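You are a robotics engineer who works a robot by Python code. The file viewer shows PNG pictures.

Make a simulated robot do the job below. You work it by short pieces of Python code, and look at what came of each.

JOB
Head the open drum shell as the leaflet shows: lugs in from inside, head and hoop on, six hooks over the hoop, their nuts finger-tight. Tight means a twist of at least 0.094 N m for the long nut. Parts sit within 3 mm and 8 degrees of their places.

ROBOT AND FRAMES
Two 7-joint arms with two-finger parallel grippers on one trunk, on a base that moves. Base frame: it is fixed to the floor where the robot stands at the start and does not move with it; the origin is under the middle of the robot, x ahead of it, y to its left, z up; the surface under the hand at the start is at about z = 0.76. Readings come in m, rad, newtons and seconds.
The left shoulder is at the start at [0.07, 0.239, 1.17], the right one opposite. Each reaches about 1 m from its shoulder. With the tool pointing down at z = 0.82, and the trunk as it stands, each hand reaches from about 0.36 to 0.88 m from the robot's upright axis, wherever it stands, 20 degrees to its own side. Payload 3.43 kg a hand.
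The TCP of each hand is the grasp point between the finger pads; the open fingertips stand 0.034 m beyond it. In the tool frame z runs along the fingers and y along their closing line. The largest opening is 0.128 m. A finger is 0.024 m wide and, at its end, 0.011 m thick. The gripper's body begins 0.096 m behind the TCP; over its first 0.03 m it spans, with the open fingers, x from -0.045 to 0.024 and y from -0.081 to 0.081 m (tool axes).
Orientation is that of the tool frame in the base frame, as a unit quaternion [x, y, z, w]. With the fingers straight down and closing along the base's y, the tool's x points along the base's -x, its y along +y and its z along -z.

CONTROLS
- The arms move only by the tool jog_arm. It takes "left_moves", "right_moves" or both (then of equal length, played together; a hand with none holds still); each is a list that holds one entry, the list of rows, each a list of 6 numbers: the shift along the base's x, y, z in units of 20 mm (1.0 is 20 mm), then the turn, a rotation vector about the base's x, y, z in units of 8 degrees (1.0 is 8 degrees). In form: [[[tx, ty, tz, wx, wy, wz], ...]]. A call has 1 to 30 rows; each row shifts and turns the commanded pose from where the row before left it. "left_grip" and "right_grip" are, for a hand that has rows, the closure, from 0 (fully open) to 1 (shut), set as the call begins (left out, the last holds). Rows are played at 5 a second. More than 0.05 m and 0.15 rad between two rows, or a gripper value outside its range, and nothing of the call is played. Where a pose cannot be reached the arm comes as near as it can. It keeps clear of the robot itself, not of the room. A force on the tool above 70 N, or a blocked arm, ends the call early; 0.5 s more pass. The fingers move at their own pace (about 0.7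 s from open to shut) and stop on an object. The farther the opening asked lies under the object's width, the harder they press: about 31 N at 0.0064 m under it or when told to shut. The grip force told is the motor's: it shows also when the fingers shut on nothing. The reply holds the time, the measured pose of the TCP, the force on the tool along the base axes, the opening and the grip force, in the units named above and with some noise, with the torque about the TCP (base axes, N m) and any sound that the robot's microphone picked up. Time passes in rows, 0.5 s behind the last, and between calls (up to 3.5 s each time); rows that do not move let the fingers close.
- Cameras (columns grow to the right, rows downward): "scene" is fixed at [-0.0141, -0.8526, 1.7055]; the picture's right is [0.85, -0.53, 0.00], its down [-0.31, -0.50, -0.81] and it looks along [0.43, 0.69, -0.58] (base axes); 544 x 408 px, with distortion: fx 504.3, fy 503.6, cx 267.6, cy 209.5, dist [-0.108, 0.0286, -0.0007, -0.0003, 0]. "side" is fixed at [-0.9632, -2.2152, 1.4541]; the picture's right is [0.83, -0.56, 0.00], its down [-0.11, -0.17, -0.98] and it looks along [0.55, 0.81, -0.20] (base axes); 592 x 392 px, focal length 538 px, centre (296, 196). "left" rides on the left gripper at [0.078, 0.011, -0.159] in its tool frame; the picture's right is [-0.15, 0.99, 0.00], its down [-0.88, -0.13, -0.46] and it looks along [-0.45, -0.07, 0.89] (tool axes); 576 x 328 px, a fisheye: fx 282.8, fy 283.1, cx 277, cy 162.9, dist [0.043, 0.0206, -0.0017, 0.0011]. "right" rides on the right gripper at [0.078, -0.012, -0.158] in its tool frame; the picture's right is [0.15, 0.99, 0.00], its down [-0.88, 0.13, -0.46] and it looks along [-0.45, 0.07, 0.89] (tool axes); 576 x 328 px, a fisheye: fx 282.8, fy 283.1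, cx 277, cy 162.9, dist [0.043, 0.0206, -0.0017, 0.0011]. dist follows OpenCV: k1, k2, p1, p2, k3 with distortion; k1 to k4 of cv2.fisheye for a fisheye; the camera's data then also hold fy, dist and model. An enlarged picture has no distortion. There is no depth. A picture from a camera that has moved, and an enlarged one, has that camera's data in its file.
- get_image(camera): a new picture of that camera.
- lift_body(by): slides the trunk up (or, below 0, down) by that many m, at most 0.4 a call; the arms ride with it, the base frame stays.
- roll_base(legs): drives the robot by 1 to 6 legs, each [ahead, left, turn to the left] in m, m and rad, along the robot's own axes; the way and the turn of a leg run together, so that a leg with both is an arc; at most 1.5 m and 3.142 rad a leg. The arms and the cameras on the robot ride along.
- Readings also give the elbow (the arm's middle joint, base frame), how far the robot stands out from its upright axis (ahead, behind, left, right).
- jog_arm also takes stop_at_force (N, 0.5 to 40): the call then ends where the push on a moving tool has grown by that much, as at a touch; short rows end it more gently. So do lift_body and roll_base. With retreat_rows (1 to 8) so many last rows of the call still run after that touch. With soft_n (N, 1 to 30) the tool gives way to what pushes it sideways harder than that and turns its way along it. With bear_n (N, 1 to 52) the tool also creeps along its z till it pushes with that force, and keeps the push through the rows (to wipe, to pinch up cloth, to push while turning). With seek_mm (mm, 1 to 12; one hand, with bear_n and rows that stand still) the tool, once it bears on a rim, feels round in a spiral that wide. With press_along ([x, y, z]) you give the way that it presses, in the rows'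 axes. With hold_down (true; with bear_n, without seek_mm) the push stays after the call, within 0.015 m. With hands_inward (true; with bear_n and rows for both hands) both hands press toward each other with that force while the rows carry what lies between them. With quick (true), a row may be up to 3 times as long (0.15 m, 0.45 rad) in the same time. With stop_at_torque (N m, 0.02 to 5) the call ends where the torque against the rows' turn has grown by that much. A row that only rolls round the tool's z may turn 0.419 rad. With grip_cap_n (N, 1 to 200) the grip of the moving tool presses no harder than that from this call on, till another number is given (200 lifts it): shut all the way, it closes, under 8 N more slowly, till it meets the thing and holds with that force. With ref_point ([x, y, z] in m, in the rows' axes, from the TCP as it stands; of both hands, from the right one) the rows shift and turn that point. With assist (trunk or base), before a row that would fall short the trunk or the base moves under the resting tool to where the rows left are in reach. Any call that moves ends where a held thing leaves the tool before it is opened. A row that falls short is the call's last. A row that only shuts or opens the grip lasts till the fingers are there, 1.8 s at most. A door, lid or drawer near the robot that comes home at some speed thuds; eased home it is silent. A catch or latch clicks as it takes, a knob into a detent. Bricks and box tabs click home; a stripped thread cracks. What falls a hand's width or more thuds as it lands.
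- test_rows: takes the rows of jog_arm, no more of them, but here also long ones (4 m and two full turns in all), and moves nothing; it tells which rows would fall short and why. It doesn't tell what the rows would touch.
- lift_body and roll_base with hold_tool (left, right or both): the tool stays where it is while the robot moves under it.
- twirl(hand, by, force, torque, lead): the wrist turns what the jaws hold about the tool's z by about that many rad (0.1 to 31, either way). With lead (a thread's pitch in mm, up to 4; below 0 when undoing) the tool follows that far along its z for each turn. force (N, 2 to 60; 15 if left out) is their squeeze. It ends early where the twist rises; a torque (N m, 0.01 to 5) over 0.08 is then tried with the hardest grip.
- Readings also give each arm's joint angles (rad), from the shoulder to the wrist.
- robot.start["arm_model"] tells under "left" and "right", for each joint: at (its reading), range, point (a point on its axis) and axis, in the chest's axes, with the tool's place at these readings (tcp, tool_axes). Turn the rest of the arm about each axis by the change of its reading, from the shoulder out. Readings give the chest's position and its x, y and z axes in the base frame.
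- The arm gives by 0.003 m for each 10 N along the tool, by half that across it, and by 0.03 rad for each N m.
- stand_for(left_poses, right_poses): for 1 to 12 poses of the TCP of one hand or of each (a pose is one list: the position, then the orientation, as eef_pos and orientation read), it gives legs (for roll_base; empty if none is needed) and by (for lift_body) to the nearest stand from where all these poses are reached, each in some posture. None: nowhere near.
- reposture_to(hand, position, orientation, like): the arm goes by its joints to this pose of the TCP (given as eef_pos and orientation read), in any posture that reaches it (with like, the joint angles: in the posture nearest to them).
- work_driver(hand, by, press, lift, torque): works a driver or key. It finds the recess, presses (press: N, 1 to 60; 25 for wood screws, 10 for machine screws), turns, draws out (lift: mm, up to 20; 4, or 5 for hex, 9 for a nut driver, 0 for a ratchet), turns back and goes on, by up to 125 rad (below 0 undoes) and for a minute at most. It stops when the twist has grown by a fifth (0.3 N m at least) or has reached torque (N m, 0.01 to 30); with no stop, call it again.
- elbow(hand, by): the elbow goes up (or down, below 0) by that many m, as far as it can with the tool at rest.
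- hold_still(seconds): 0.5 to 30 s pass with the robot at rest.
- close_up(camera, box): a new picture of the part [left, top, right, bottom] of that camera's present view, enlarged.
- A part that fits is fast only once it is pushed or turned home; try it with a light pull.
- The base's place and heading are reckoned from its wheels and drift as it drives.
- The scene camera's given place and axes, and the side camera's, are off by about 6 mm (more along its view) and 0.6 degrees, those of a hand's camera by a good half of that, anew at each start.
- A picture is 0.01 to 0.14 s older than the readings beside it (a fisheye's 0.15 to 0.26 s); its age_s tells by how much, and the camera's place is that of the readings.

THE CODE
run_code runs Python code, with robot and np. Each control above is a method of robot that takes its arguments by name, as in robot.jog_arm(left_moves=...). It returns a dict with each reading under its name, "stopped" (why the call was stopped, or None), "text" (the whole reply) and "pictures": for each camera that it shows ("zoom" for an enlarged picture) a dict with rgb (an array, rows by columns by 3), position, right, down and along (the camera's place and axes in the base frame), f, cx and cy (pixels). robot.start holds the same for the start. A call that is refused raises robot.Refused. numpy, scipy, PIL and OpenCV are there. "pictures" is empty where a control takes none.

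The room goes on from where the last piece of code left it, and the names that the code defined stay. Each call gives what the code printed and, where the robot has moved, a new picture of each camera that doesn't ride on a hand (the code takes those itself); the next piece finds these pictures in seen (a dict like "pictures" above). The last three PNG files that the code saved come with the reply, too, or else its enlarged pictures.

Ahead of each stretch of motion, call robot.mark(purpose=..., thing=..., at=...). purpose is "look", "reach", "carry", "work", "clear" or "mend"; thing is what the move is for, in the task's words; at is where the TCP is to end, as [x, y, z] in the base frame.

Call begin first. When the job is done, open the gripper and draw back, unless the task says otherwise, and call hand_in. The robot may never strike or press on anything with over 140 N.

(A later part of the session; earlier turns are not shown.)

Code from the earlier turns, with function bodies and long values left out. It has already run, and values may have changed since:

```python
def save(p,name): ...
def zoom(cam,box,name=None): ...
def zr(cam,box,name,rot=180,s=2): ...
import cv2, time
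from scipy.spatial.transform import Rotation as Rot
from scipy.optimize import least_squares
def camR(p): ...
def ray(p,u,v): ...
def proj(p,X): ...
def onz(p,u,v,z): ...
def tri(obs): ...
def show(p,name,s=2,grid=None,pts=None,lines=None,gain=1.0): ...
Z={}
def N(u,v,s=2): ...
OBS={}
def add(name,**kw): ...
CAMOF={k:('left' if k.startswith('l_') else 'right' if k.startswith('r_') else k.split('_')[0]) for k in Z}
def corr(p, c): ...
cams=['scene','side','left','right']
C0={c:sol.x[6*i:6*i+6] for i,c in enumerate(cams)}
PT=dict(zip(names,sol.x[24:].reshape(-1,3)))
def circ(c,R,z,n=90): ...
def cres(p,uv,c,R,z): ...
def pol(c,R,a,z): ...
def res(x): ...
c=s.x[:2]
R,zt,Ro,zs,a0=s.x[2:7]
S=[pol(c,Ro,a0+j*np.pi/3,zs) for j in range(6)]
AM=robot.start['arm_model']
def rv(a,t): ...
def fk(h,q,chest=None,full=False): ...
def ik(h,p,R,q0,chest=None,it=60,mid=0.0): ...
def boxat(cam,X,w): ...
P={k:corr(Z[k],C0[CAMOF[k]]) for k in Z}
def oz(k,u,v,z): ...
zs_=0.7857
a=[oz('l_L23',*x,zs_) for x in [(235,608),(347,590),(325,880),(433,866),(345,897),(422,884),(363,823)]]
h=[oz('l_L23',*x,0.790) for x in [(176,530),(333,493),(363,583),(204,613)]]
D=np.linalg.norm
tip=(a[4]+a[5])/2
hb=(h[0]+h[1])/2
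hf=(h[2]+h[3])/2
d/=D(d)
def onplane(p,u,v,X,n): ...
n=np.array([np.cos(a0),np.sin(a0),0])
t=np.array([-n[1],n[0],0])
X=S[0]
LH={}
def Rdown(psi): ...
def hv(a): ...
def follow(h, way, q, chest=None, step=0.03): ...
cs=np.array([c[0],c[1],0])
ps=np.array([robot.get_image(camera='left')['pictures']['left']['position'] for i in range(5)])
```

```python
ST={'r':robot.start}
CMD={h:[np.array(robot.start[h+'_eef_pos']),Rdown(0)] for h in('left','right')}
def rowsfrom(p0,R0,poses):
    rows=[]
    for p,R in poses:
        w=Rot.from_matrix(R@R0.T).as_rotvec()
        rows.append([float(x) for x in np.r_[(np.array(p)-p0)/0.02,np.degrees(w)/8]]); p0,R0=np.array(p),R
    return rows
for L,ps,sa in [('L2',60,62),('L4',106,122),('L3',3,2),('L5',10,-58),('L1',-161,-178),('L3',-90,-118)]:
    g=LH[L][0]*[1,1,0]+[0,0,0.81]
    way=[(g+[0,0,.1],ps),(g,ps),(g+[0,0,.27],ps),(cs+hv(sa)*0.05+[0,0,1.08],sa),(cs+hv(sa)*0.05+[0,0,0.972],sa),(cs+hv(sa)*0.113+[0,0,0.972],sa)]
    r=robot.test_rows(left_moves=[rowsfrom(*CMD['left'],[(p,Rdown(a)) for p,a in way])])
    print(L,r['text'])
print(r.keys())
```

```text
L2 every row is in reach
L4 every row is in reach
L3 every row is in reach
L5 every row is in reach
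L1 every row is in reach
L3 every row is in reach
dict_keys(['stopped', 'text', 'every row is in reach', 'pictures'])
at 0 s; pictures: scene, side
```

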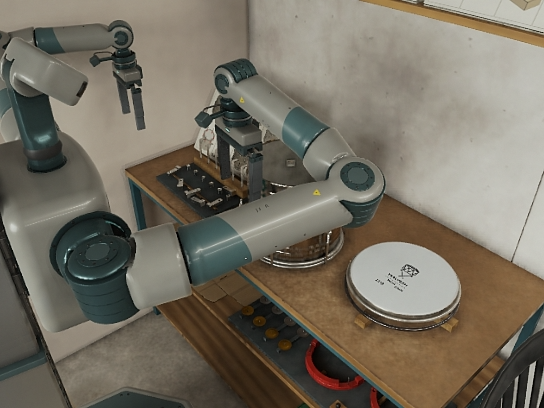

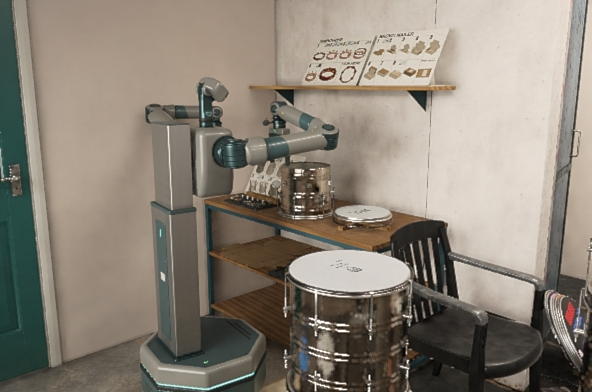

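```python
pl=corr(robot.get_image(camera='left')['pictures']['left'],C0['left']); pr=corr(robot.get_image(camera='right')['pictures']['right'],C0['right'])
psc=corr(seen['scene'],C0['scene']); psd=corr(seen['side'],C0['side'])
print('table FL',onz(pl,388,57,0.761),onz(pr,574,117,0.761),'FR',onz(pr,31,112,0.761),onz(psd,377,243,.761))
print('wall floor',onz(pl,314,2,0),onz(pl,321,38,0))
print('table left edge',onz(P['scene_mat'],*N(0,215),.761),onz(P['scene_mat'],*N(490,35),.761))
print('table back',onz(P['scene_head'],*N(870,2),.761),onz(P['scene_head'],*N(1087,120),.761))
print('leaflet BL',tri([(P['scene_mat'],*N(487,68)),(P['r_mat'],*N(1035,885)),(P['side_mat'],*N(400,227))]))
print('leaflet TL', tri([(pr,549,312),(psd,262,146)]))
from scipy.spatial.transform import Slerp
def plan(p0,R0,way,v=0.04,w=0.13,acc=0.014,blend=0.04,vend=0.006):
    """way: list of (pos,R[,blend]); returns list of poses, one per row"""
    Ps=[np.array(p0,float)];Rs=[R0];Bs=[0]
    for x in way:
        Ps.append(np.array(x[0],float));Rs.append(x[1]);Bs.append(x[2] if len(x)>2 else blend)
    k=v/w
    Ws=[Rot.from_matrix(Rs[i+1]@Rs[i].T).as_rotvec() for i in range(len(Rs)-1)]
    Ls=[max(D(Ps[i+1]-Ps[i]),k*D(Ws[i]),1e-6) for i in range(len(Ws))]
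    def at(i,t): return Ps[i]+(Ps[i+1]-Ps[i])*t,Rot.from_rotvec(Ws[i]*t).as_matrix()@Rs[i]
    def mix(A,B,t): return A[0]+(B[0]-A[0])*t,Rot.from_rotvec(Rot.from_matrix(B[1]@A[1].T).as_rotvec()*t).as_matrix()@A[1]
    n=len(Ls);b=[0]+[min(Bs[i],Ls[i-1]*.5,Ls[i]*.5) for i in range(1,n)]+[0]
    dense=[(Ps[0],Rs[0])]
    for i in range(n):
        t0,t1=b[i]/Ls[i],1-b[i+1]/Ls[i]
        m=max(2,int((t1-t0)*Ls[i]/0.002))
        dense+=[at(i,t) for t in np.linspace(t0,t1,m+1)[1:]]
        if i<n-1 and b[i+1]>0:
            A=at(i,t1);B=(Ps[i+1],Rs[i+1]);C=at(i+1,b[i+1]/Ls[i+1])
            dense+=[mix(mix(A,B,t),mix(B,C,t),t) for t in np.linspace(0,1,21)[1:]]
    ds=np.array([max(D(B[0]-A[0]),k*D(Rot.from_matrix(B[1]@A[1].T).as_rotvec()),1e-9) for A,B in zip(dense[:-1],dense[1:])])
    s=np.r_[0,np.cumsum(ds)];sm=(s[1:]+s[:-1])/2
    vv=np.minimum(v,np.minimum(np.sqrt(0.008**2+2*acc*sm),np.sqrt(vend**2+2*acc*0.7*(s[-1]-sm))))
    T=np.r_[0,np.cumsum(ds/vv)];nr=max(1,int(np.ceil(T[-1]-1e-6)))
    out=[]
    for t in np.linspace(0,T[-1],nr+1)[1:]:
        j=min(np.searchsorted(T,t),len(T)-1); j=max(j,1)
        out.append(mix(dense[j-1],dense[j],np.clip((t-T[j-1])/(T[j]-T[j-1]),0,1)))
    return out
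def pose(h):
    r=ST['r']; return np.array(r[h+'_eef_pos']),Rot.from_quat(r[h+'_orientation']).as_matrix()
def psi(R): return np.degrees(np.arctan2(-R[1,0],-R[0,0]))
LOG=[]
def upd(r):
    if 'left_eef_pos' in r: ST['r']=r; LOG.append({k:v for k,v in r.items() if k!='pictures'})
    return r
def rep(h,r=None):
    r=r or ST['r']; R=Rot.from_quat(r[h+'_orientation']).as_matrix()
    print(h,'t',r['clock'],'p',np.array(r[h+'_eef_pos']),'psi %.1f'%psi(R),'z',R[:,2].round(3),'F',r[h+'_ft_force'],'T',r[h+'_ft_torque'],'w',r[h+'_gripper_width'],r[h+'_gripper_force'],'stop',r['stopped'])
def extra(r):
    ks=[l for l in r['text'].split('\n') if not any(l.startswith(x) for x in('clock','left_','right_','trunk travel','robot x','stands out','chest'))]
    if ks: print('  >>',' | '.join(ks))
def grip(w): return float(np.clip(1-w/0.128,0,1))
def play(poses,grips={},tail=0,quiet=False,**kw):
    """poses: {hand:[(p,R)..]} from CMD"""
    n=max(len(x) for x in poses.values())+tail
    rows={}
    for h,x in poses.items():
        x=list(x)+[x[-1]]*(n-len(x)); rows[h]=rowsfrom(*CMD[h],x)
    first=True
    for i in range(0,n,30):
        a={h+'_moves':[rows[h][i:i+30]] for h in rows}
        if first: a.update({h+'_grip':g for h,g in grips.items()})
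        r=upd(robot.jog_arm(**a,**kw)); first=False
        if r['stopped']: break
    for h,x in poses.items():
        CMD[h]=list(pose(h)) if (r['stopped'] or any(k in kw for k in('bear_n','soft_n','ref_point'))) else [np.array(x[-1][0]),x[-1][1]]
        if not quiet: rep(h); print('   err mm',((pose(h)[0]-x[-1][0])*1000).round(1),'rot deg',np.degrees(Rot.from_matrix(pose(h)[1]@x[-1][1].T).as_rotvec()).round(2),'rows',n)
    if not quiet: extra(r)
    return r
def go(h,way,w=None,tail=0,pk={},**kw):
    return play({h:plan(*CMD[h],way,**pk)},{} if w is None else {h:grip(w)},tail,**kw)
def test(poses):
    n=max(len(x) for x in poses.values());a={}
    for h,x in poses.items():
        x=list(x)+[x[-1]]*(n-len(x)); st=int(np.ceil(n/30)); x=x[::-1][::st][::-1]; a[h+'_moves']=[rowsfrom(*CMD[h],x)]
    t=robot.test_rows(**a)['text']; print('test:',t); return t
g=LH['L2'][0]*[1,1,0]+[0,0,0.81]
print(len(plan(*CMD['left'],[(g+[0,0,.06],Rdown(60))])))
```

```text
table FL [0.375  0.7788 0.761 ] [0.3717 0.7751 0.761 ] FR [ 0.5676 -0.5297  0.761 ] [ 0.6217 -0.5114  0.761 ]
wall floor [0.2225 0.7664 0.    ] [0.3747 0.7771 0.    ]
table left edge [0.4507 0.7895 0.761 ] [0.6769 0.8242 0.761 ]
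table back [ 1.113  -0.1161  0.761 ] [ 1.1269 -0.2211  0.761 ]
leaflet BL (array([0.6589, 0.7864, 0.7671]), [0.0008, 0.0006, 0.0007])
leaflet TL (array([0.6358, 0.4902, 1.0976]), [0.0107, 0.0107])
11
at 0 s; pictures: none, as the robot has not moved
```

```python
robot.mark(purpose='reach',thing='first lug',at=[0.466,0.535,1.058])
r=upd(robot.roll_base(legs=[[0.08,-0.06,0.0]])); print(r['text'])
CMD={h:[pose(h)[0],pose(h)[1]] for h in('left','right')}
print(r['pictures'].keys())
IM={}
def shot(cam,X,w,key,name=None,gain=1.3,**kw):
    raw=robot.get_image(camera=cam)['pictures'][cam]
    u,v=proj(raw,X)[0];H,W=raw['rgb'].shape[:2]
    u=np.clip(u,w/2,W-w/2);v=np.clip(v,w/2,H-w/2)
    p=zoom(cam,[int(round(u-w/2)),int(round(v-w/2)),int(round(u+w/2)),int(round(v+w/2))])
    p=dict(p);p['cam']=cam
    if cam in('left','right'): p['tcp'],p['R']=pose(cam); p['raw']=raw
    IM[key]=p
    if name: show(p,name,gain=gain,**kw)
    return p
p=shot('left',[0.54,0.50,0.785],200,'l1','a.png',pts=[PT[k] for k in PT if k[0] in 'NLH'])
p=shot('right',[0.66,0.1,0.96],250,'r1','b.png',pts=S,lines=[circ(c,0.132,1.0267)])
```

```text
clock: 1.6
left_eef_pos: [0.4675, 0.5344, 1.0599]
left_orientation: [0.001, 1.0, 0.0, -0.001]
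left_ft_force: [-0.2, -0.6, -0.9]
left_ft_torque: [0.01, 0.0, 0.02]
left_gripper_width: 0.1278
left_gripper_force: 0.1
left_joint angles: [0.417, 1.881, -0.333, 1.95, 1.873, -1.557, 0.262]
left_elbow: [0.1321, 0.5893, 1.2936]
right_eef_pos: [0.5254, -0.0507, 1.0991]
right_orientation: [-0.001, 1.0, -0.001, -0.003]
right_ft_force: [0.5, 0.2, -0.8]
right_ft_torque: [0.01, 0.01, 0.02]
right_gripper_width: 0.1281
right_gripper_force: 0.1
right_joint angles: [1.66, 0.223, -1.183, 1.998, -1.311, 1.899, -1.306]
right_elbow: [0.5727, -0.3645, 1.221]
trunk travel left (down, up): [-0.65, 0.29]
robot x, y, heading: [0.0816, -0.0569, -0.002]
stands out: [0.568, 0.299, 0.728, 0.378]
chest position: [0.0844, -0.0597, 1.1695]
chest axes: [[1.0, 0.0003, -0.0044], [-0.0003, 1.0, -0.0011], [0.0044, 0.0011, 1.0]]
dict_keys([])
at 2 s; pictures: scene, side, a.png, b.png
```

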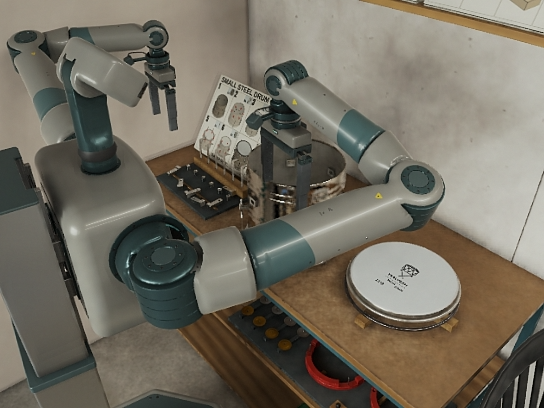

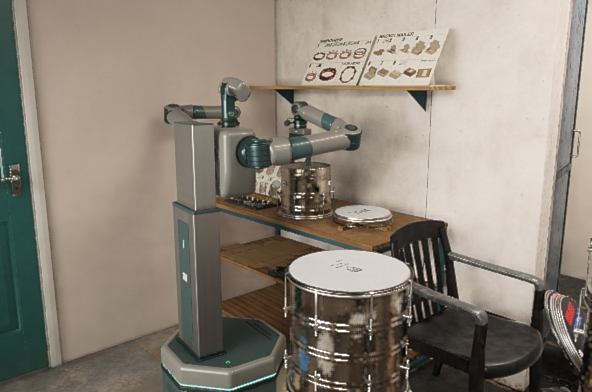

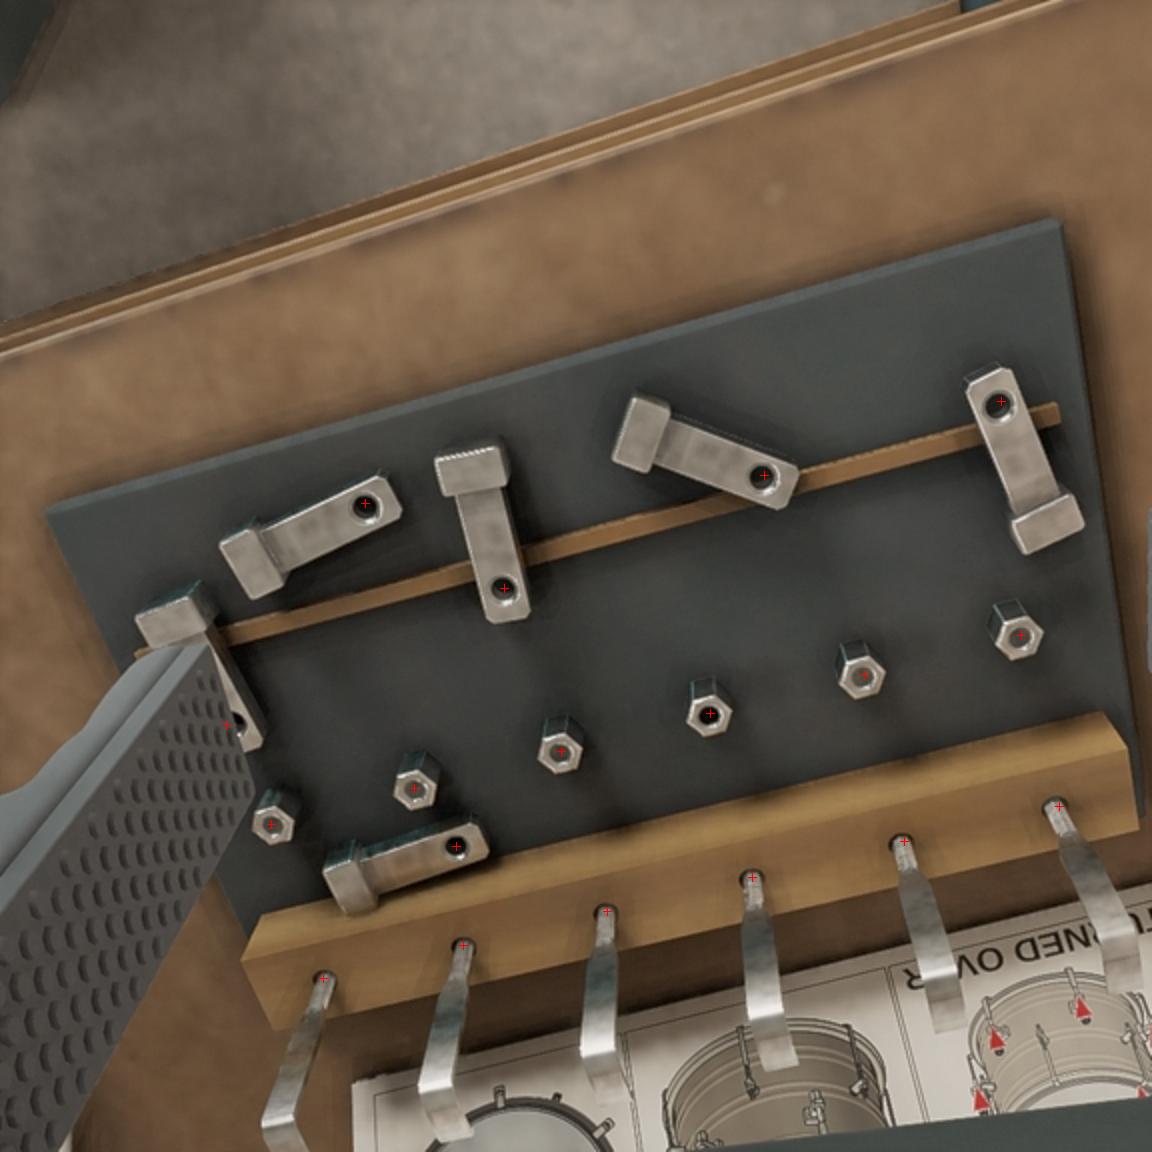

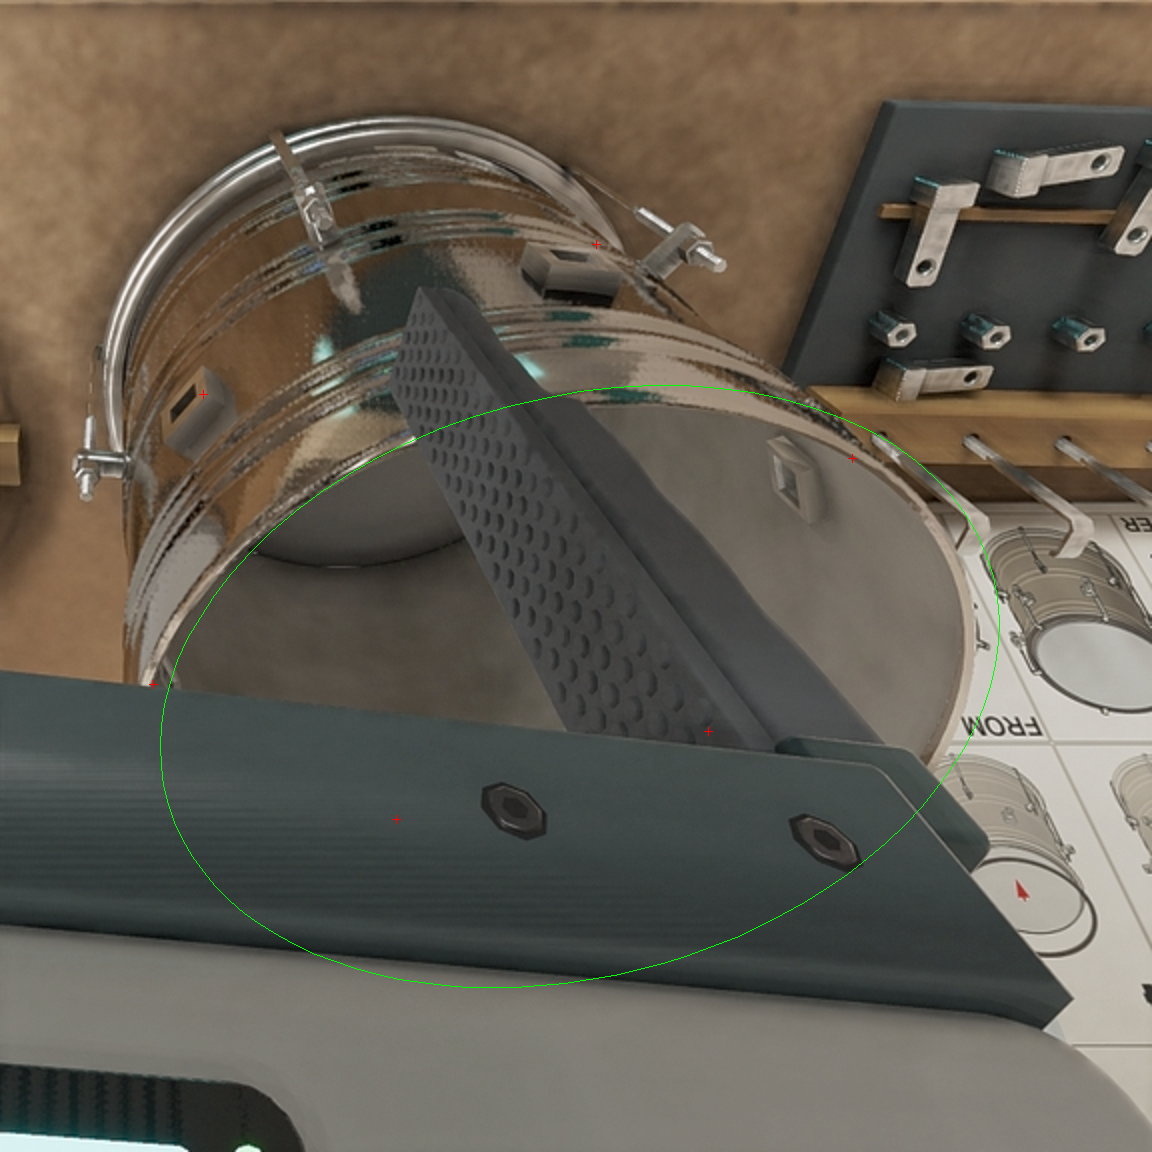

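```python
zr('scene',[190,70,290,170],'a.png',0)
zr('right',[440,200,560,328],'b.png',180)
zr('left',[170,200,330,300],'c.png',180)
```

```text
at 2 s; pictures: a.png, b.png, c.png
```

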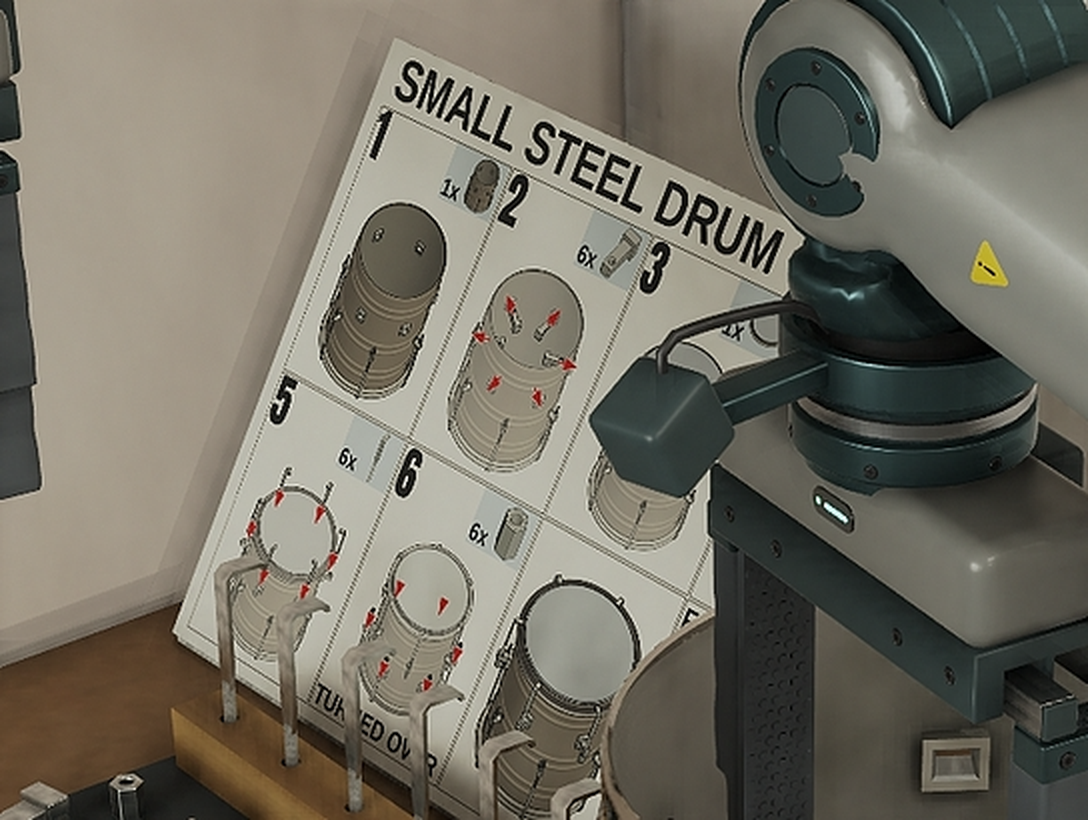

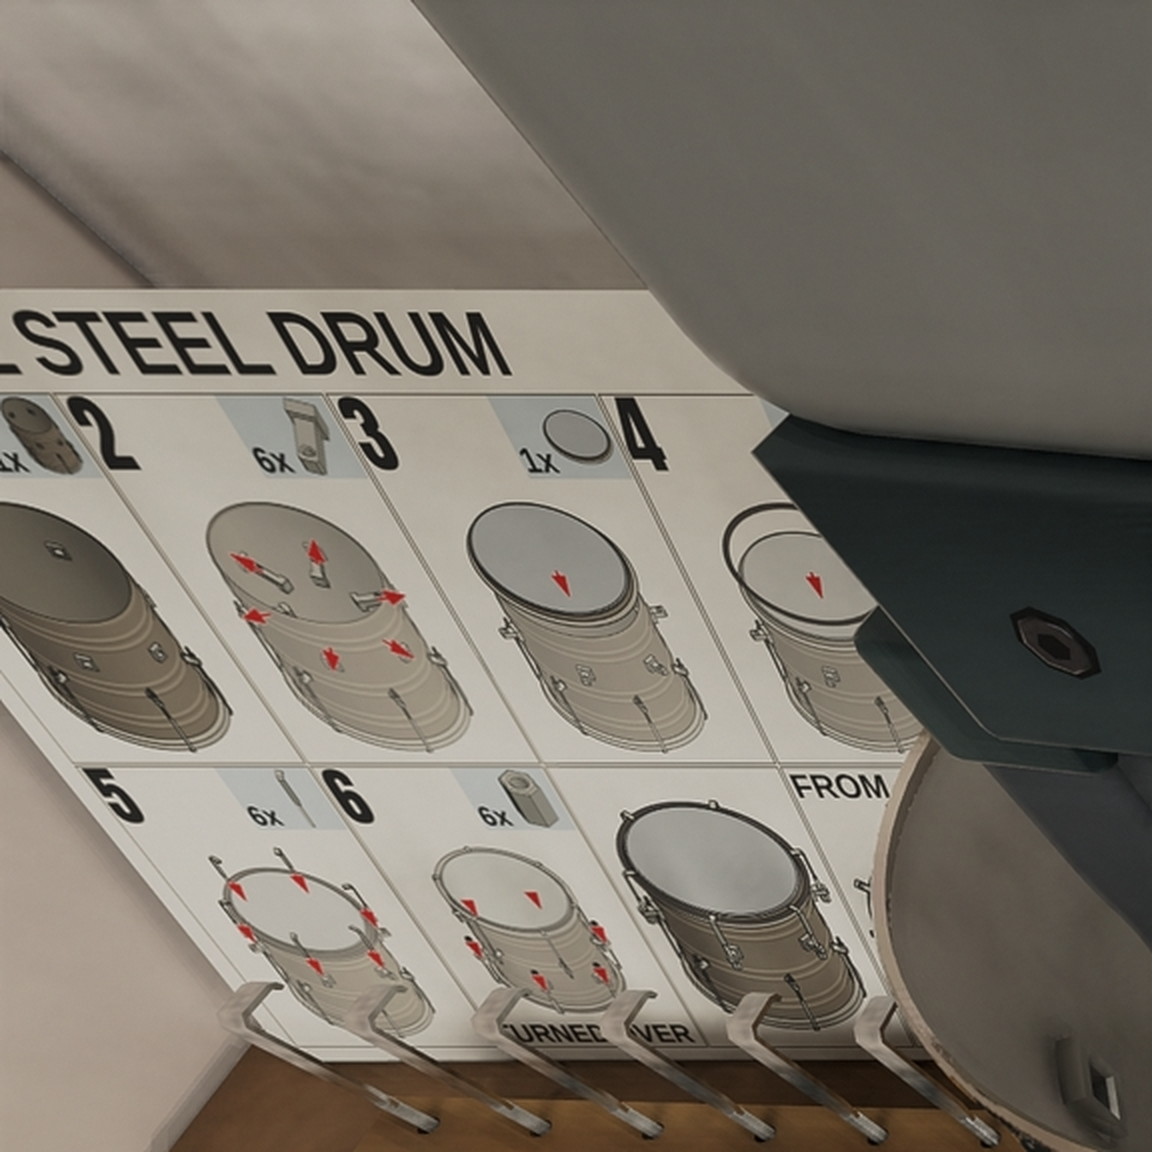

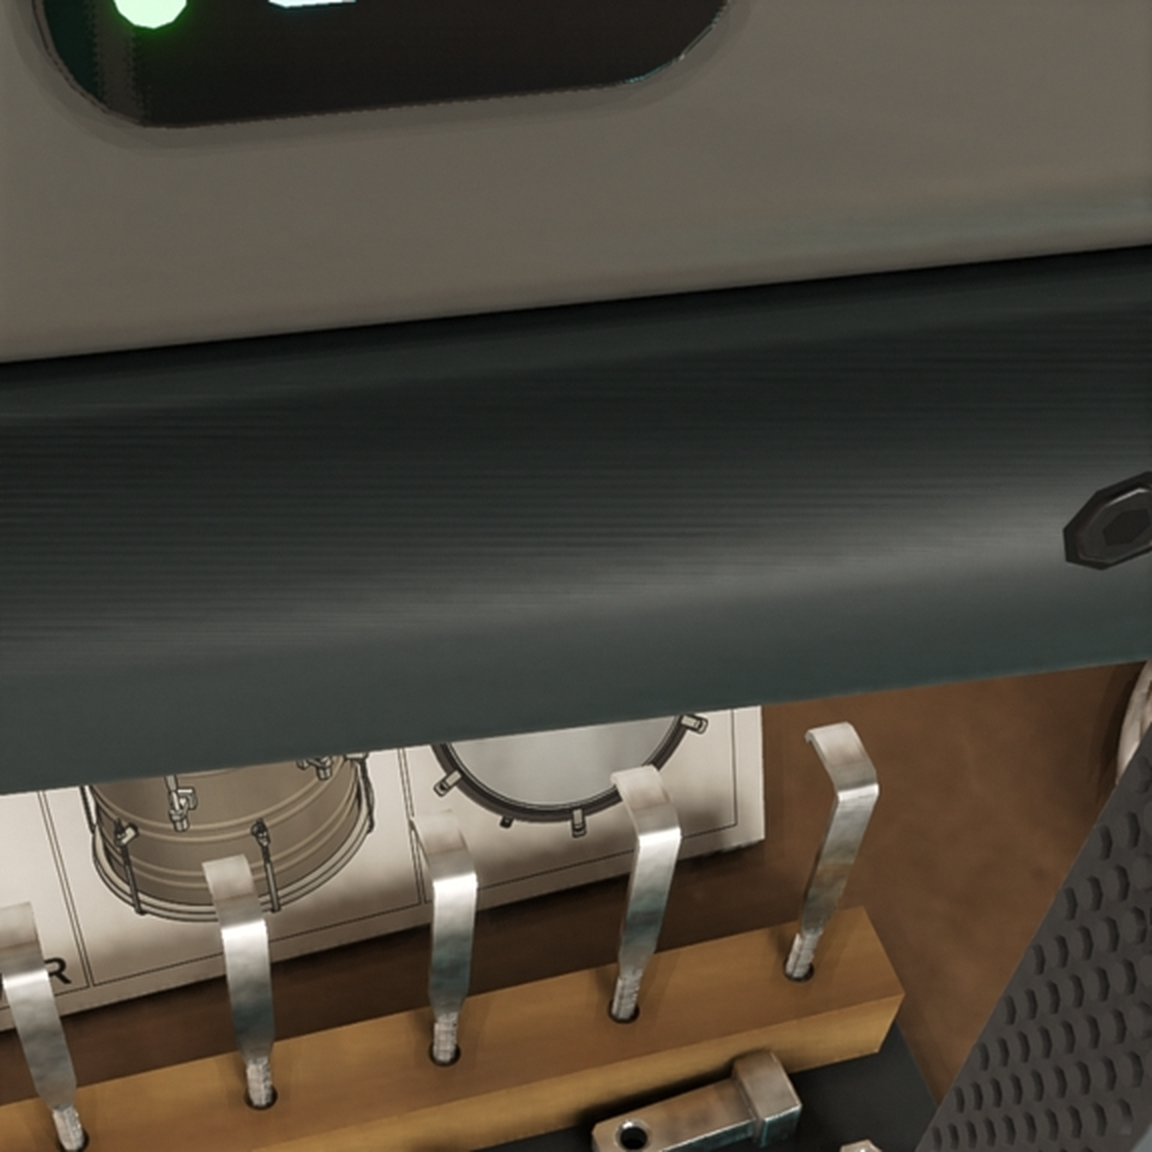

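```python
g=LH['L2'][0]*[1,1,0]-hv(60.4)*0.0075
pp={'left':plan(*CMD['left'],[(g+[0,0,0.855],Rdown(60.4))]),'right':plan(*CMD['right'],[([0.58,-0.42,1.10],Rdown(0))])}
test(pp)
robot.mark(purpose='reach',thing='first lug',at=list(g+[0,0,0.855]))
r=play(pp,{'left':grip(0.034)},tail=1)
print(r['left_joint angles'],r['left_elbow'],r['right_elbow'],r['chest position'])
p=shot('left',g+hv(60)*0.02+[0,0,0.785],150,'l2','a.png',pts=[PT[k] for k in PT if k[0] in 'NLH']+[LH['L2'][0]])
save(p['raw'],'b.png')
```

```text
test: every row is in reach
left t 5.2 p [0.4803 0.5182 0.8549] psi 60.5 z [-0.002 -0.001 -1.   ] F [0.4, 0.5, 0.4] T [0.0, 0.01, 0.0] w 0.0335 0.0 stop None
   err mm [-2.4  0.2 -0.1] rot deg [-0.06  0.1   0.11] rows 13
right t 5.2 p [ 0.5773 -0.4183  1.1003] psi 0.0 z [ 0.002 -0.002 -1.   ] F [-0.1, 0.1, -0.3] T [0.0, 0.02, 0.02] w 0.1281 0.2 stop None
   err mm [-2.7  1.7  0.3] rot deg [-0.11 -0.11  0.  ] rows 13
  >> left joints allow a turn about the tool's z of: [4.363, -1.571] | right joints allow a turn about the tool's z of: [5.236, -0.873]
[0.229, 1.679, -0.545, 1.991, 1.539, -1.237, 1.44] [0.1701, 0.6074, 1.2039] [0.367, -0.6648, 1.229] [0.0834, -0.0604, 1.1685]
at 5 s; pictures: scene, side, a.png, b.png
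```

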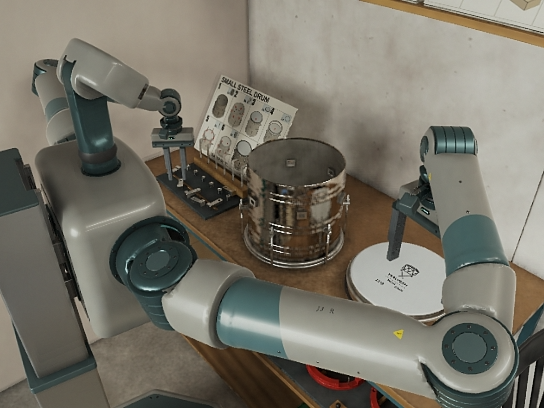

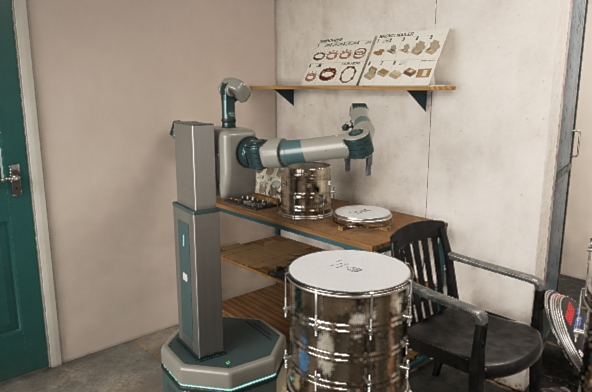

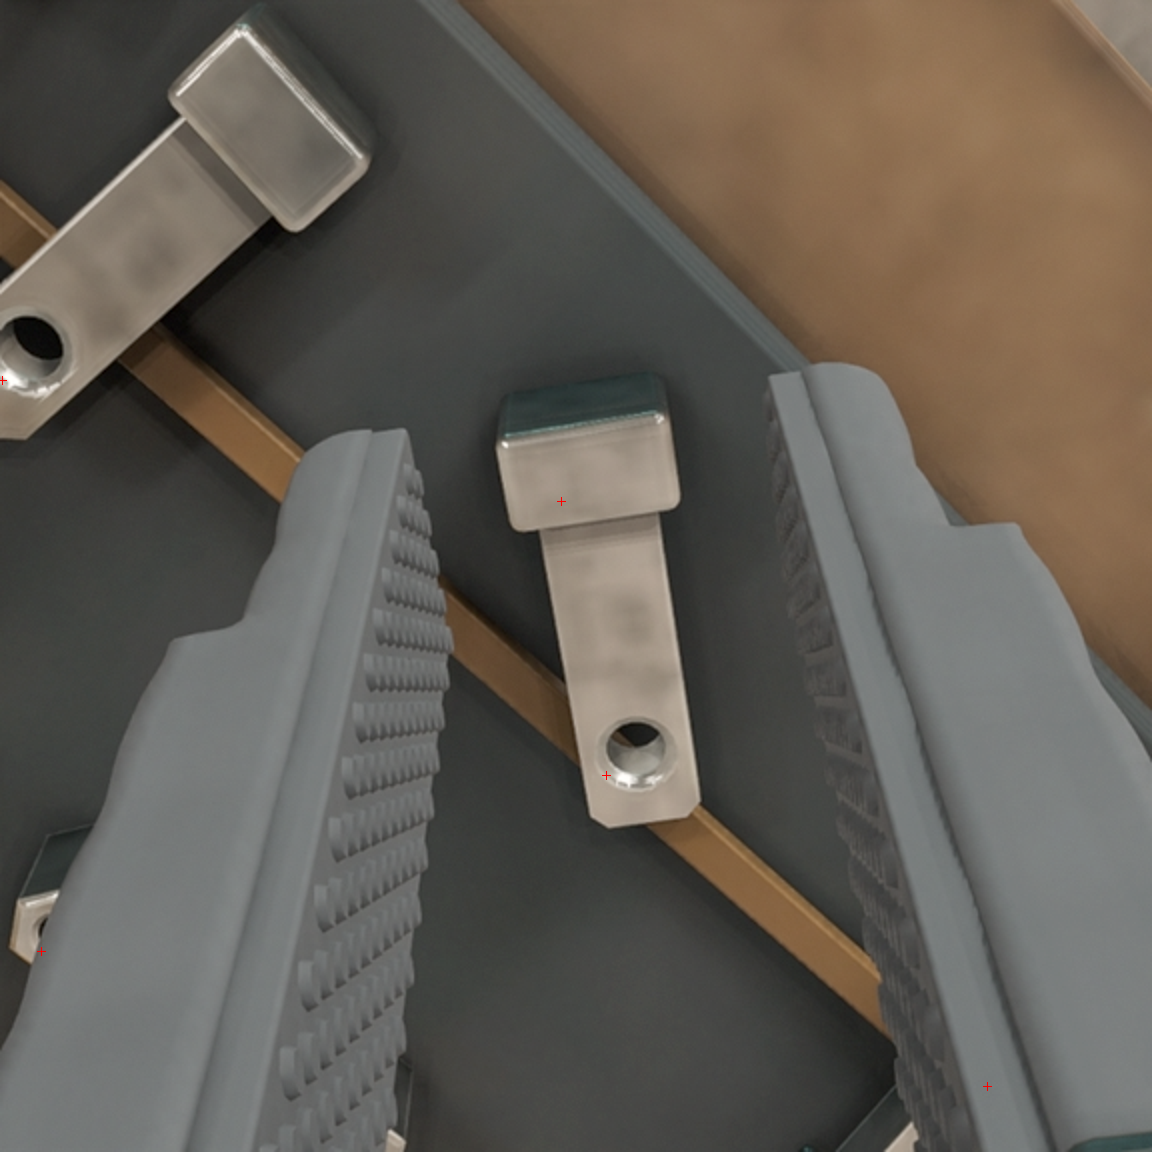

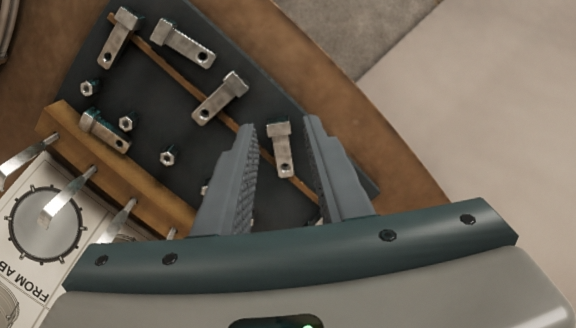

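```python
p=shot('left',[0.56,0.42,0.785],170,'l3','a.png')
p=shot('scene',[0.50,0.51,0.81],60,'s1','b.png')
p=shot('scene',[0.677,0.12,0.93],140,'s2','c.png')
```

```text
at 5 s; pictures: a.png, b.png, c.png
```

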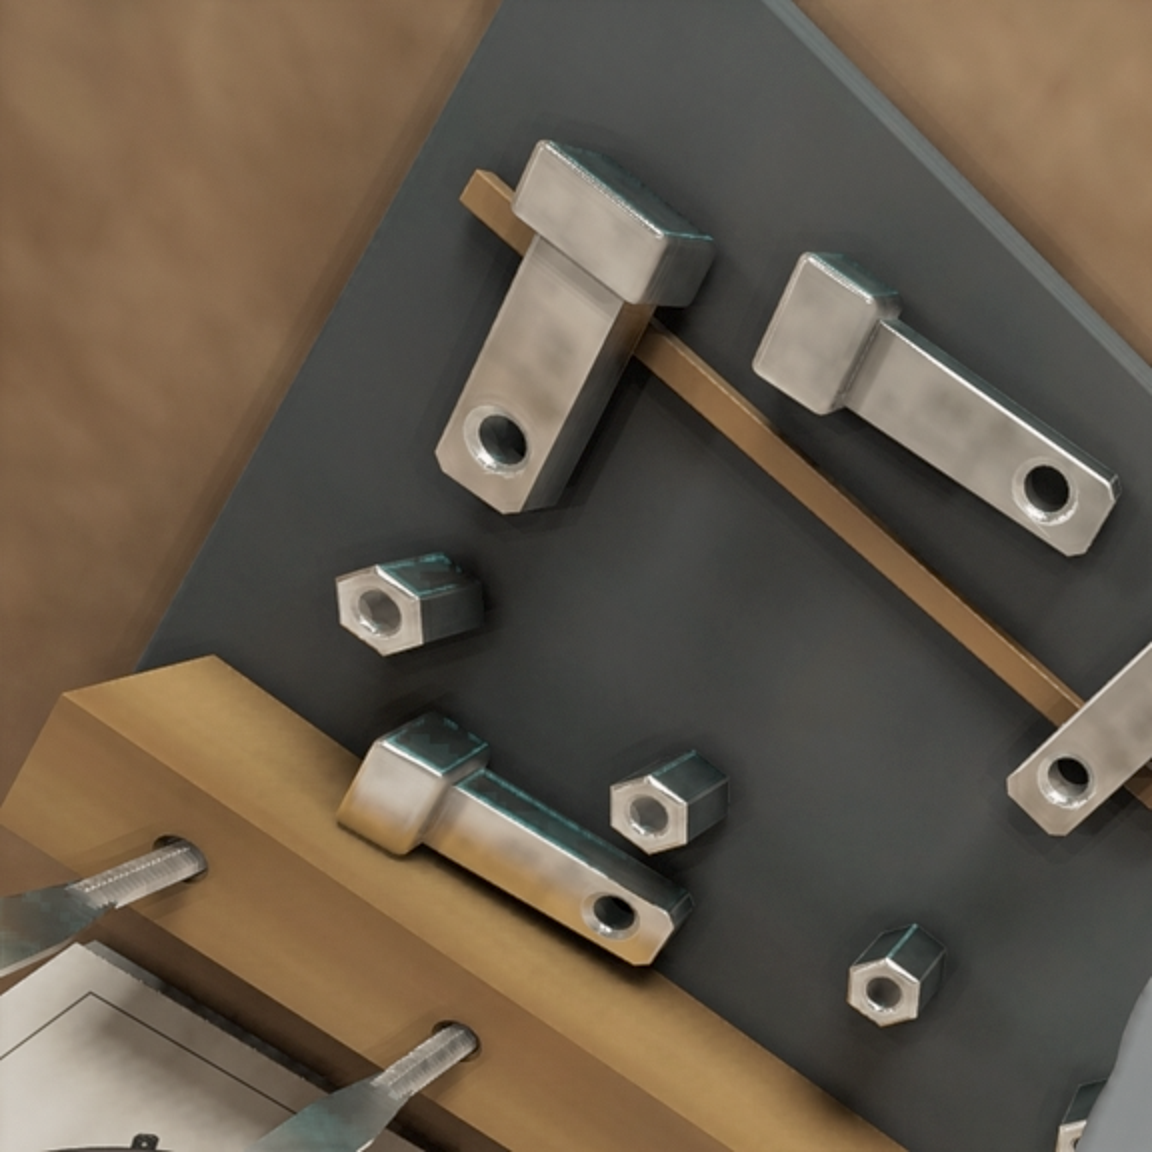

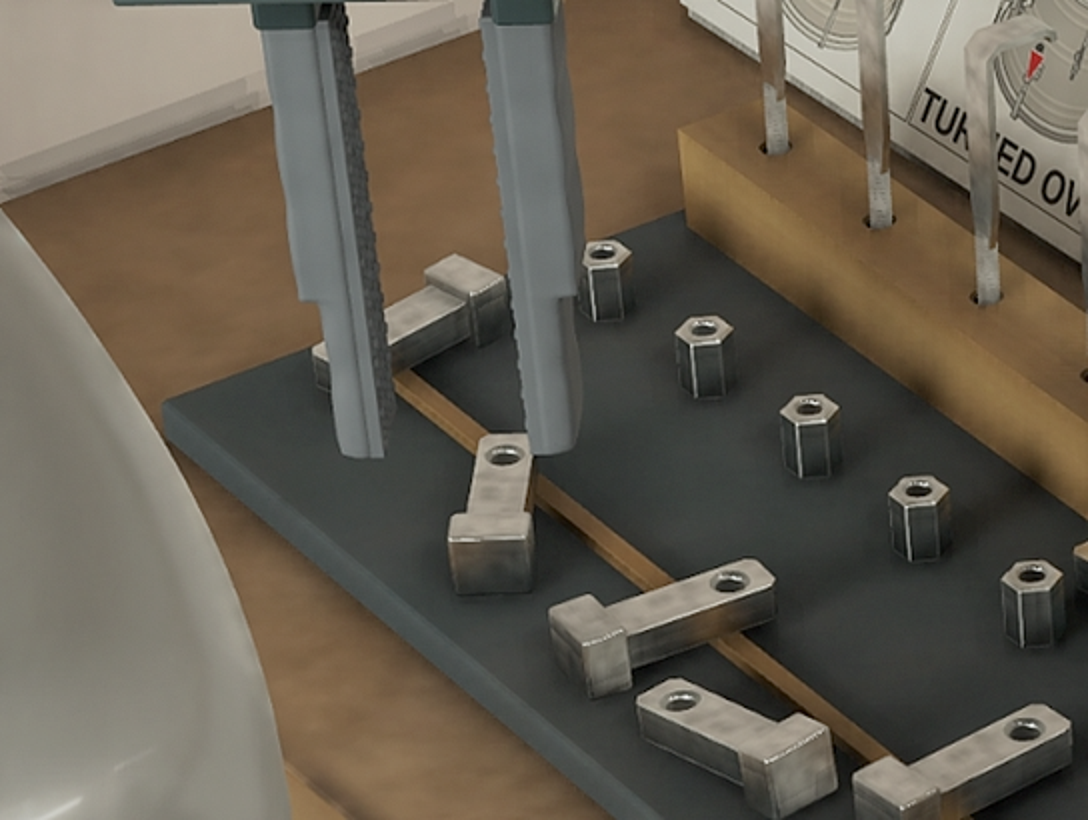

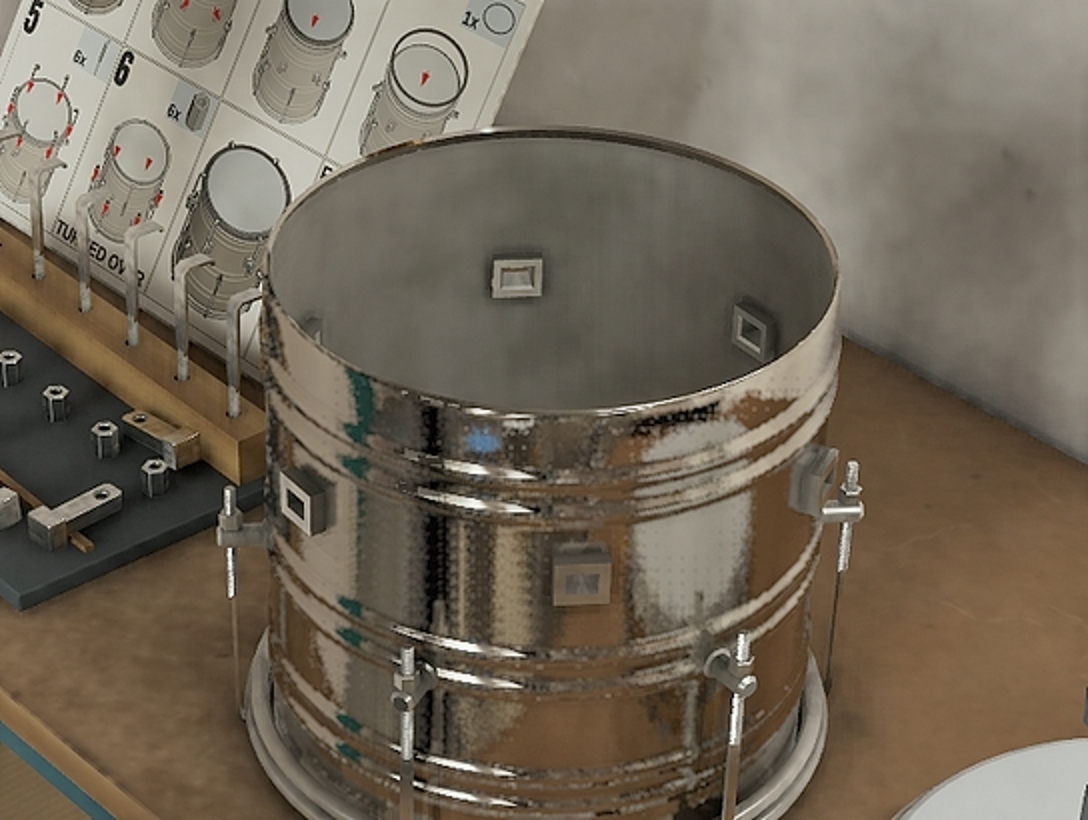

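```python
for k in Z:
    p=dict(Z[k]);p['cam']=CAMOF[k];p['pre']=True
    if p['cam'] in('left','right'):
        p['tcp']=np.array(robot.start[p['cam']+'_eef_pos']);p['R']=Rot.from_quat(robot.start[p['cam']+'_orientation']).as_matrix()
    IM[k]=p
def addn(key,**kw):
    for n,uv in kw.items(): OBS.setdefault(n,[]).append((key,)+N(*uv))
addn('l1',N1=(1019,637),N2=(862,677),N3=(709,715),N4=(560,752),N5=(415,789),N6=(273,825),L1=(999,405),L2=(764,477),L3=(504,590),L4=(366,508),L6=(456,849),H1=(1056,806),H2=(902,843),H3=(752,878),H4=(606,912),H5=(462,946),H6=(323,979),rackFL=(1127,750),rackFR=(242,963))
addn('l2',L2=(637,754),L3=(29,356))
addn('l3',L5=(496,440),L4=(1045,492),L3=(1066,782),L6=(609,916),N6=(379,611),N5=(649,817),N4=(883,994),rackFR=(63,695),H6=(179,858),H5=(456,1042))
addn('s1',L2=(503,454),L3=(729,581),L4=(680,700),L5=(1025,727),N1=(607,251),N2=(704,327),N3=(810,405),N4=(919,486),N5=(1032,571),rackFL=(679,131),matFL=(162,405))
addn('r1',L5=(925,267),L4=(1101,162),L3=(1136,235),N6=(900,334),N5=(993,336),N4=(1088,338),L6=(972,377))
# shell points as parametric features: (radius name, socket index)
SOBS=[('side_shell',(333,311),'o',0),('side_shell',(606,331),'o',1),('side_shell',(839,300),'o',2),('r_shell',(835,498),'o',0),('side_mat',(1110,65),'o',0),('scene_sock',(557,475),'i',4),
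('s2',(517,278),'i',4),('s2',(746,330),'i',3),('s2',(296,503),'o',0),('s2',(581,583),'o',1),('r1',(568,256),'o',0),('r1',(183,407),'o',1),('r1',(786,480),'i',5)]
TOBS=[('l2',(407,429),'left',(0.012,-0.01675,0.034)),('l2',(769,375),'left',(0.012,0.01675,0.034)),
('l_mat',(162,338),'left',(0.012,-0.0639,0.034)),('r_shell',(958,236),'right',(0.012,0.064,0.034)),('r1',(420,287),'right',(0.012,0.064,0.034)),
('l_mat',(216,518),'left',(-0.012,-0.0639,0.034)),('r_shell',(904,412),'right',(-0.012,0.064,0.034))]
FOBS=[('s1',(384,458),'l2',(0.012,0.01675,0.034)),('s1',(531,455),'l2',(0.012,-0.01675,0.034))]
CAL={'scene':np.zeros(6),'side':np.zeros(6),'left':np.zeros(6),'right':np.zeros(6),'pre':np.zeros(3)}
def cc(p,CAL=None,dn=None):
    CAL=CAL or globals()['CAL']; q=dict(p); c=CAL[p['cam']]
    pos=np.array(p['position'],float);A=camR(p).T
    if p['cam'] in('left','right'):
        R=p['R'];pos=pos+R@c[:3];A=R@Rot.from_rotvec(c[3:]).as_matrix()@R.T@A
        if dn is not None:
            Rn=Rot.from_rotvec(dn[3:]).as_matrix();pos=p['tcp']+dn[:3]+Rn@(pos-p['tcp']);A=Rn@A
    else:
        pos=pos+c[:3];A=Rot.from_rotvec(c[3:]).as_matrix()@A
    if p.get('pre') or p['cam'] in('scene','side'):
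        e=CAL['pre'];Rz=rv([0,0,1],e[2]);pos=Rz@pos+[e[0],e[1],0];A=Rz@A
    q['position']=pos;q['right'],q['down'],q['along']=A.T
    return q
SH=np.array([0.6772,0.1195,0.1427,0.1262,0.9432,np.radians(182.06)])
def sock(j,kind,SH_=None):
    s=SH if SH_ is None else SH_
    return pol(s[:2],s[2] if kind=='o' else s[3] if kind=='i' else kind,s[5]+j*np.pi/3,s[4])
def bundle():
    global SH,DN
    names=[n for n in OBS if len(OBS[n])>1]
    used=set(k for n in names for k,_,_ in OBS[n])|set(x[0] for x in SOBS)
    pk=lambda k:(IM[k]['cam'],)+tuple(np.round(IM[k]['tcp'],5))
    stn=sorted(set(pk(k) for k in used if 'tcp' in IM[k]))
    X0=np.array([PT[n] if n in PT else tri([(cc(IM[k]),u,v) for k,u,v in OBS[n]])[0] for n in names])
    def unp(x):
        C={c:x[6*i:6*i+6] for i,c in enumerate(cams)};C['pre']=x[24:27]
        return C,x[27:33],x[33:36],dict(zip(stn,x[36:36+6*len(stn)].reshape(-1,6))),x[36+6*len(stn):].reshape(-1,3)
    def res(x,pr=False):
        C,s,ft,dn,X=unp(x);r=[]
        Pq={k:cc(IM[k],C,dn.get(pk(k)) if 'tcp' in IM[k] else None) for k in used}
        def pj(p,Y):
            c_=camR(p)@(Y-p['position']);return np.array([p['f']*c_[0]/c_[2]+p['cx'],p['f']*c_[1]/c_[2]+p['cy']])
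        for n,Xi in zip(names,X):
            for k,u,v in OBS[n]:
                e=pj(Pq[k],Xi)-(u,v); r+=list(e/0.8)
                if pr and D(e)>2: print('big',n,k,e)
        for k,uv,kind,j in SOBS:
            e=pj(Pq[k],sock(j,kind,s))-N(*uv); r+=list(e/0.8)
            if pr and D(e)>1.5: print('sock',k,kind,j,e)
        for k,uv,h,Y in TOBS:
            p=IM[k];Y=np.array(Y);Y=Y+[np.sign(Y[0])*ft[0],np.sign(Y[1])*ft[1],ft[2]];e=pj(cc(dict(p,pre=False),C),p['tcp']+p['R']@Y)-N(*uv); r+=list(e/1.0)
            if pr: print('tool',k,e)
        for k,uv,k2,Y in FOBS:
            p=IM[k2];d_=dn[pk(k2)];Y=np.array(Y);Y=Y+[np.sign(Y[0])*ft[0],np.sign(Y[1])*ft[1],ft[2]];e=pj(Pq[k],p['tcp']+d_[:3]+p['R']@Y)-N(*uv); r+=list(e/1.5)
            if pr: print('finger',k,e)
        for c_ in cams:
            sc=1 if c_ in('scene','side') else .55
            r+=list(C[c_][:3]/(0.004*sc))+list(C[c_][3:]/(0.007*sc))
        r+=list(C['pre']/[0.003,0.003,0.003])+list(ft/0.0006)
        for k in dn: r+=list(dn[k]/([0.0007]*3+[0.002]*3))
        return np.array(r)
    x0=np.r_[np.concatenate([CAL[c_] for c_ in cams]),CAL['pre'],SH,np.zeros(3+6*len(stn)),X0.ravel()]
    sol=least_squares(res,x0,loss='soft_l1',x_scale=0.001,max_nfev=40)
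    C,s,ft,dn,X=unp(sol.x);CAL.update(C);SH=s;PT.update(dict(zip(names,X)));DN=dn
    print('rms',np.sqrt(np.mean(res(sol.x,True)**2)))
    for k in CAL: print(k,CAL[k])
    print('SH',SH,np.degrees(SH[5]),'ft',ft)
    for k in dn: print(k,dn[k])
t0=time.time();bundle();print(time.time()-t0)
for n in PT:
    if n[0] in 'LNH': print(n,PT[n])
```

```text
big N1 s1 [-2.0967  1.3079]
big L1 side_mat [2.8574 0.2874]
big L3 side_mat [-4.8832  0.3137]
big L4 side_mat [4.0643 0.1688]
big L5 side_mat [-4.8976  0.6953]
big rackFL l_mat [-0.0174 -2.4633]
big matFL l_mat [ 0.1986 -2.012 ]
sock r1 o 0 [2.4451 0.0121]
tool l2 [-0.6076 -0.0253]
tool l2 [0.1529 0.954 ]
tool l_mat [ 0.2054 -0.1003]
tool r_shell [ 0.5529 -1.4798]
tool r1 [-1.0872  0.8557]
tool l_mat [ 0.7865 -0.5531]
tool r_shell [-0.2731  0.7021]
finger s1 [0.1574 0.2796]
finger s1 [ 0.1494 -0.0624]
rms 0.890331424533376
scene [-0.      0.0011 -0.0011  0.0083  0.0009 -0.0028]
side [ 0.0005 -0.0044 -0.0001  0.      0.0057  0.0034]
left [-0.0023 -0.0044  0.0013 -0.0038  0.0008  0.0009]
right [ 0.0018  0.0025  0.0023 -0.0017 -0.0005  0.0013]
pre [ 0.0029 -0.0032  0.0009]
SH [0.6797 0.1169 0.1424 0.1261 0.9408 3.1784] 182.11135124253008 ft [-0.0003  0.0011 -0.0002]
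('left', np.float64(0.3858), np.float64(0.5952), np.float64(1.0582)) [-0.0001 -0.      0.0002 -0.0004  0.0001 -0.0003]
('left', np.float64(0.4675), np.float64(0.5344), np.float64(1.0599)) [-0.0003  0.0003  0.001  -0.     -0.0002  0.0017]
('left', np.float64(0.4803), np.float64(0.5182), np.float64(0.8549)) [ 0.003  -0.0022 -0.0007 -0.0001  0.0009 -0.0007]
('right', np.float64(0.4417), np.float64(0.0098), np.float64(1.0997)) [ 0.0002 -0.      0.0001  0.0007 -0.0006 -0.0005]
('right', np.float64(0.5254), np.float64(-0.0507), np.float64(1.0991)) [-0.0007  0.0009 -0.0004 -0.0005  0.0003  0.0002]
8.237849235534668
N1 [0.5683 0.628  0.7886]
N2 [0.5743 0.5785 0.7888]
N3 [0.5805 0.529  0.7886]
N4 [0.5868 0.4795 0.7883]
N5 [0.593  0.4299 0.7881]
N6 [0.5989 0.38   0.7882]
L1 [0.4962 0.6255 0.7853]
L2 [0.5074 0.5551 0.7851]
L3 [0.5309 0.4717 0.7848]
L4 [0.4997 0.4346 0.7819]
L5 [0.5628 0.3753 0.785 ]
L6 [0.6195 0.437  0.7817]
H1 [0.6231 0.6352 0.8009]
H2 [0.6289 0.5854 0.8008]
H3 [0.635  0.5355 0.8007]
H4 [0.641  0.4861 0.8006]
H5 [0.6476 0.4362 0.8003]
H6 [0.6534 0.3864 0.8006]
at 5 s; pictures: none, as the robot has not moved
```

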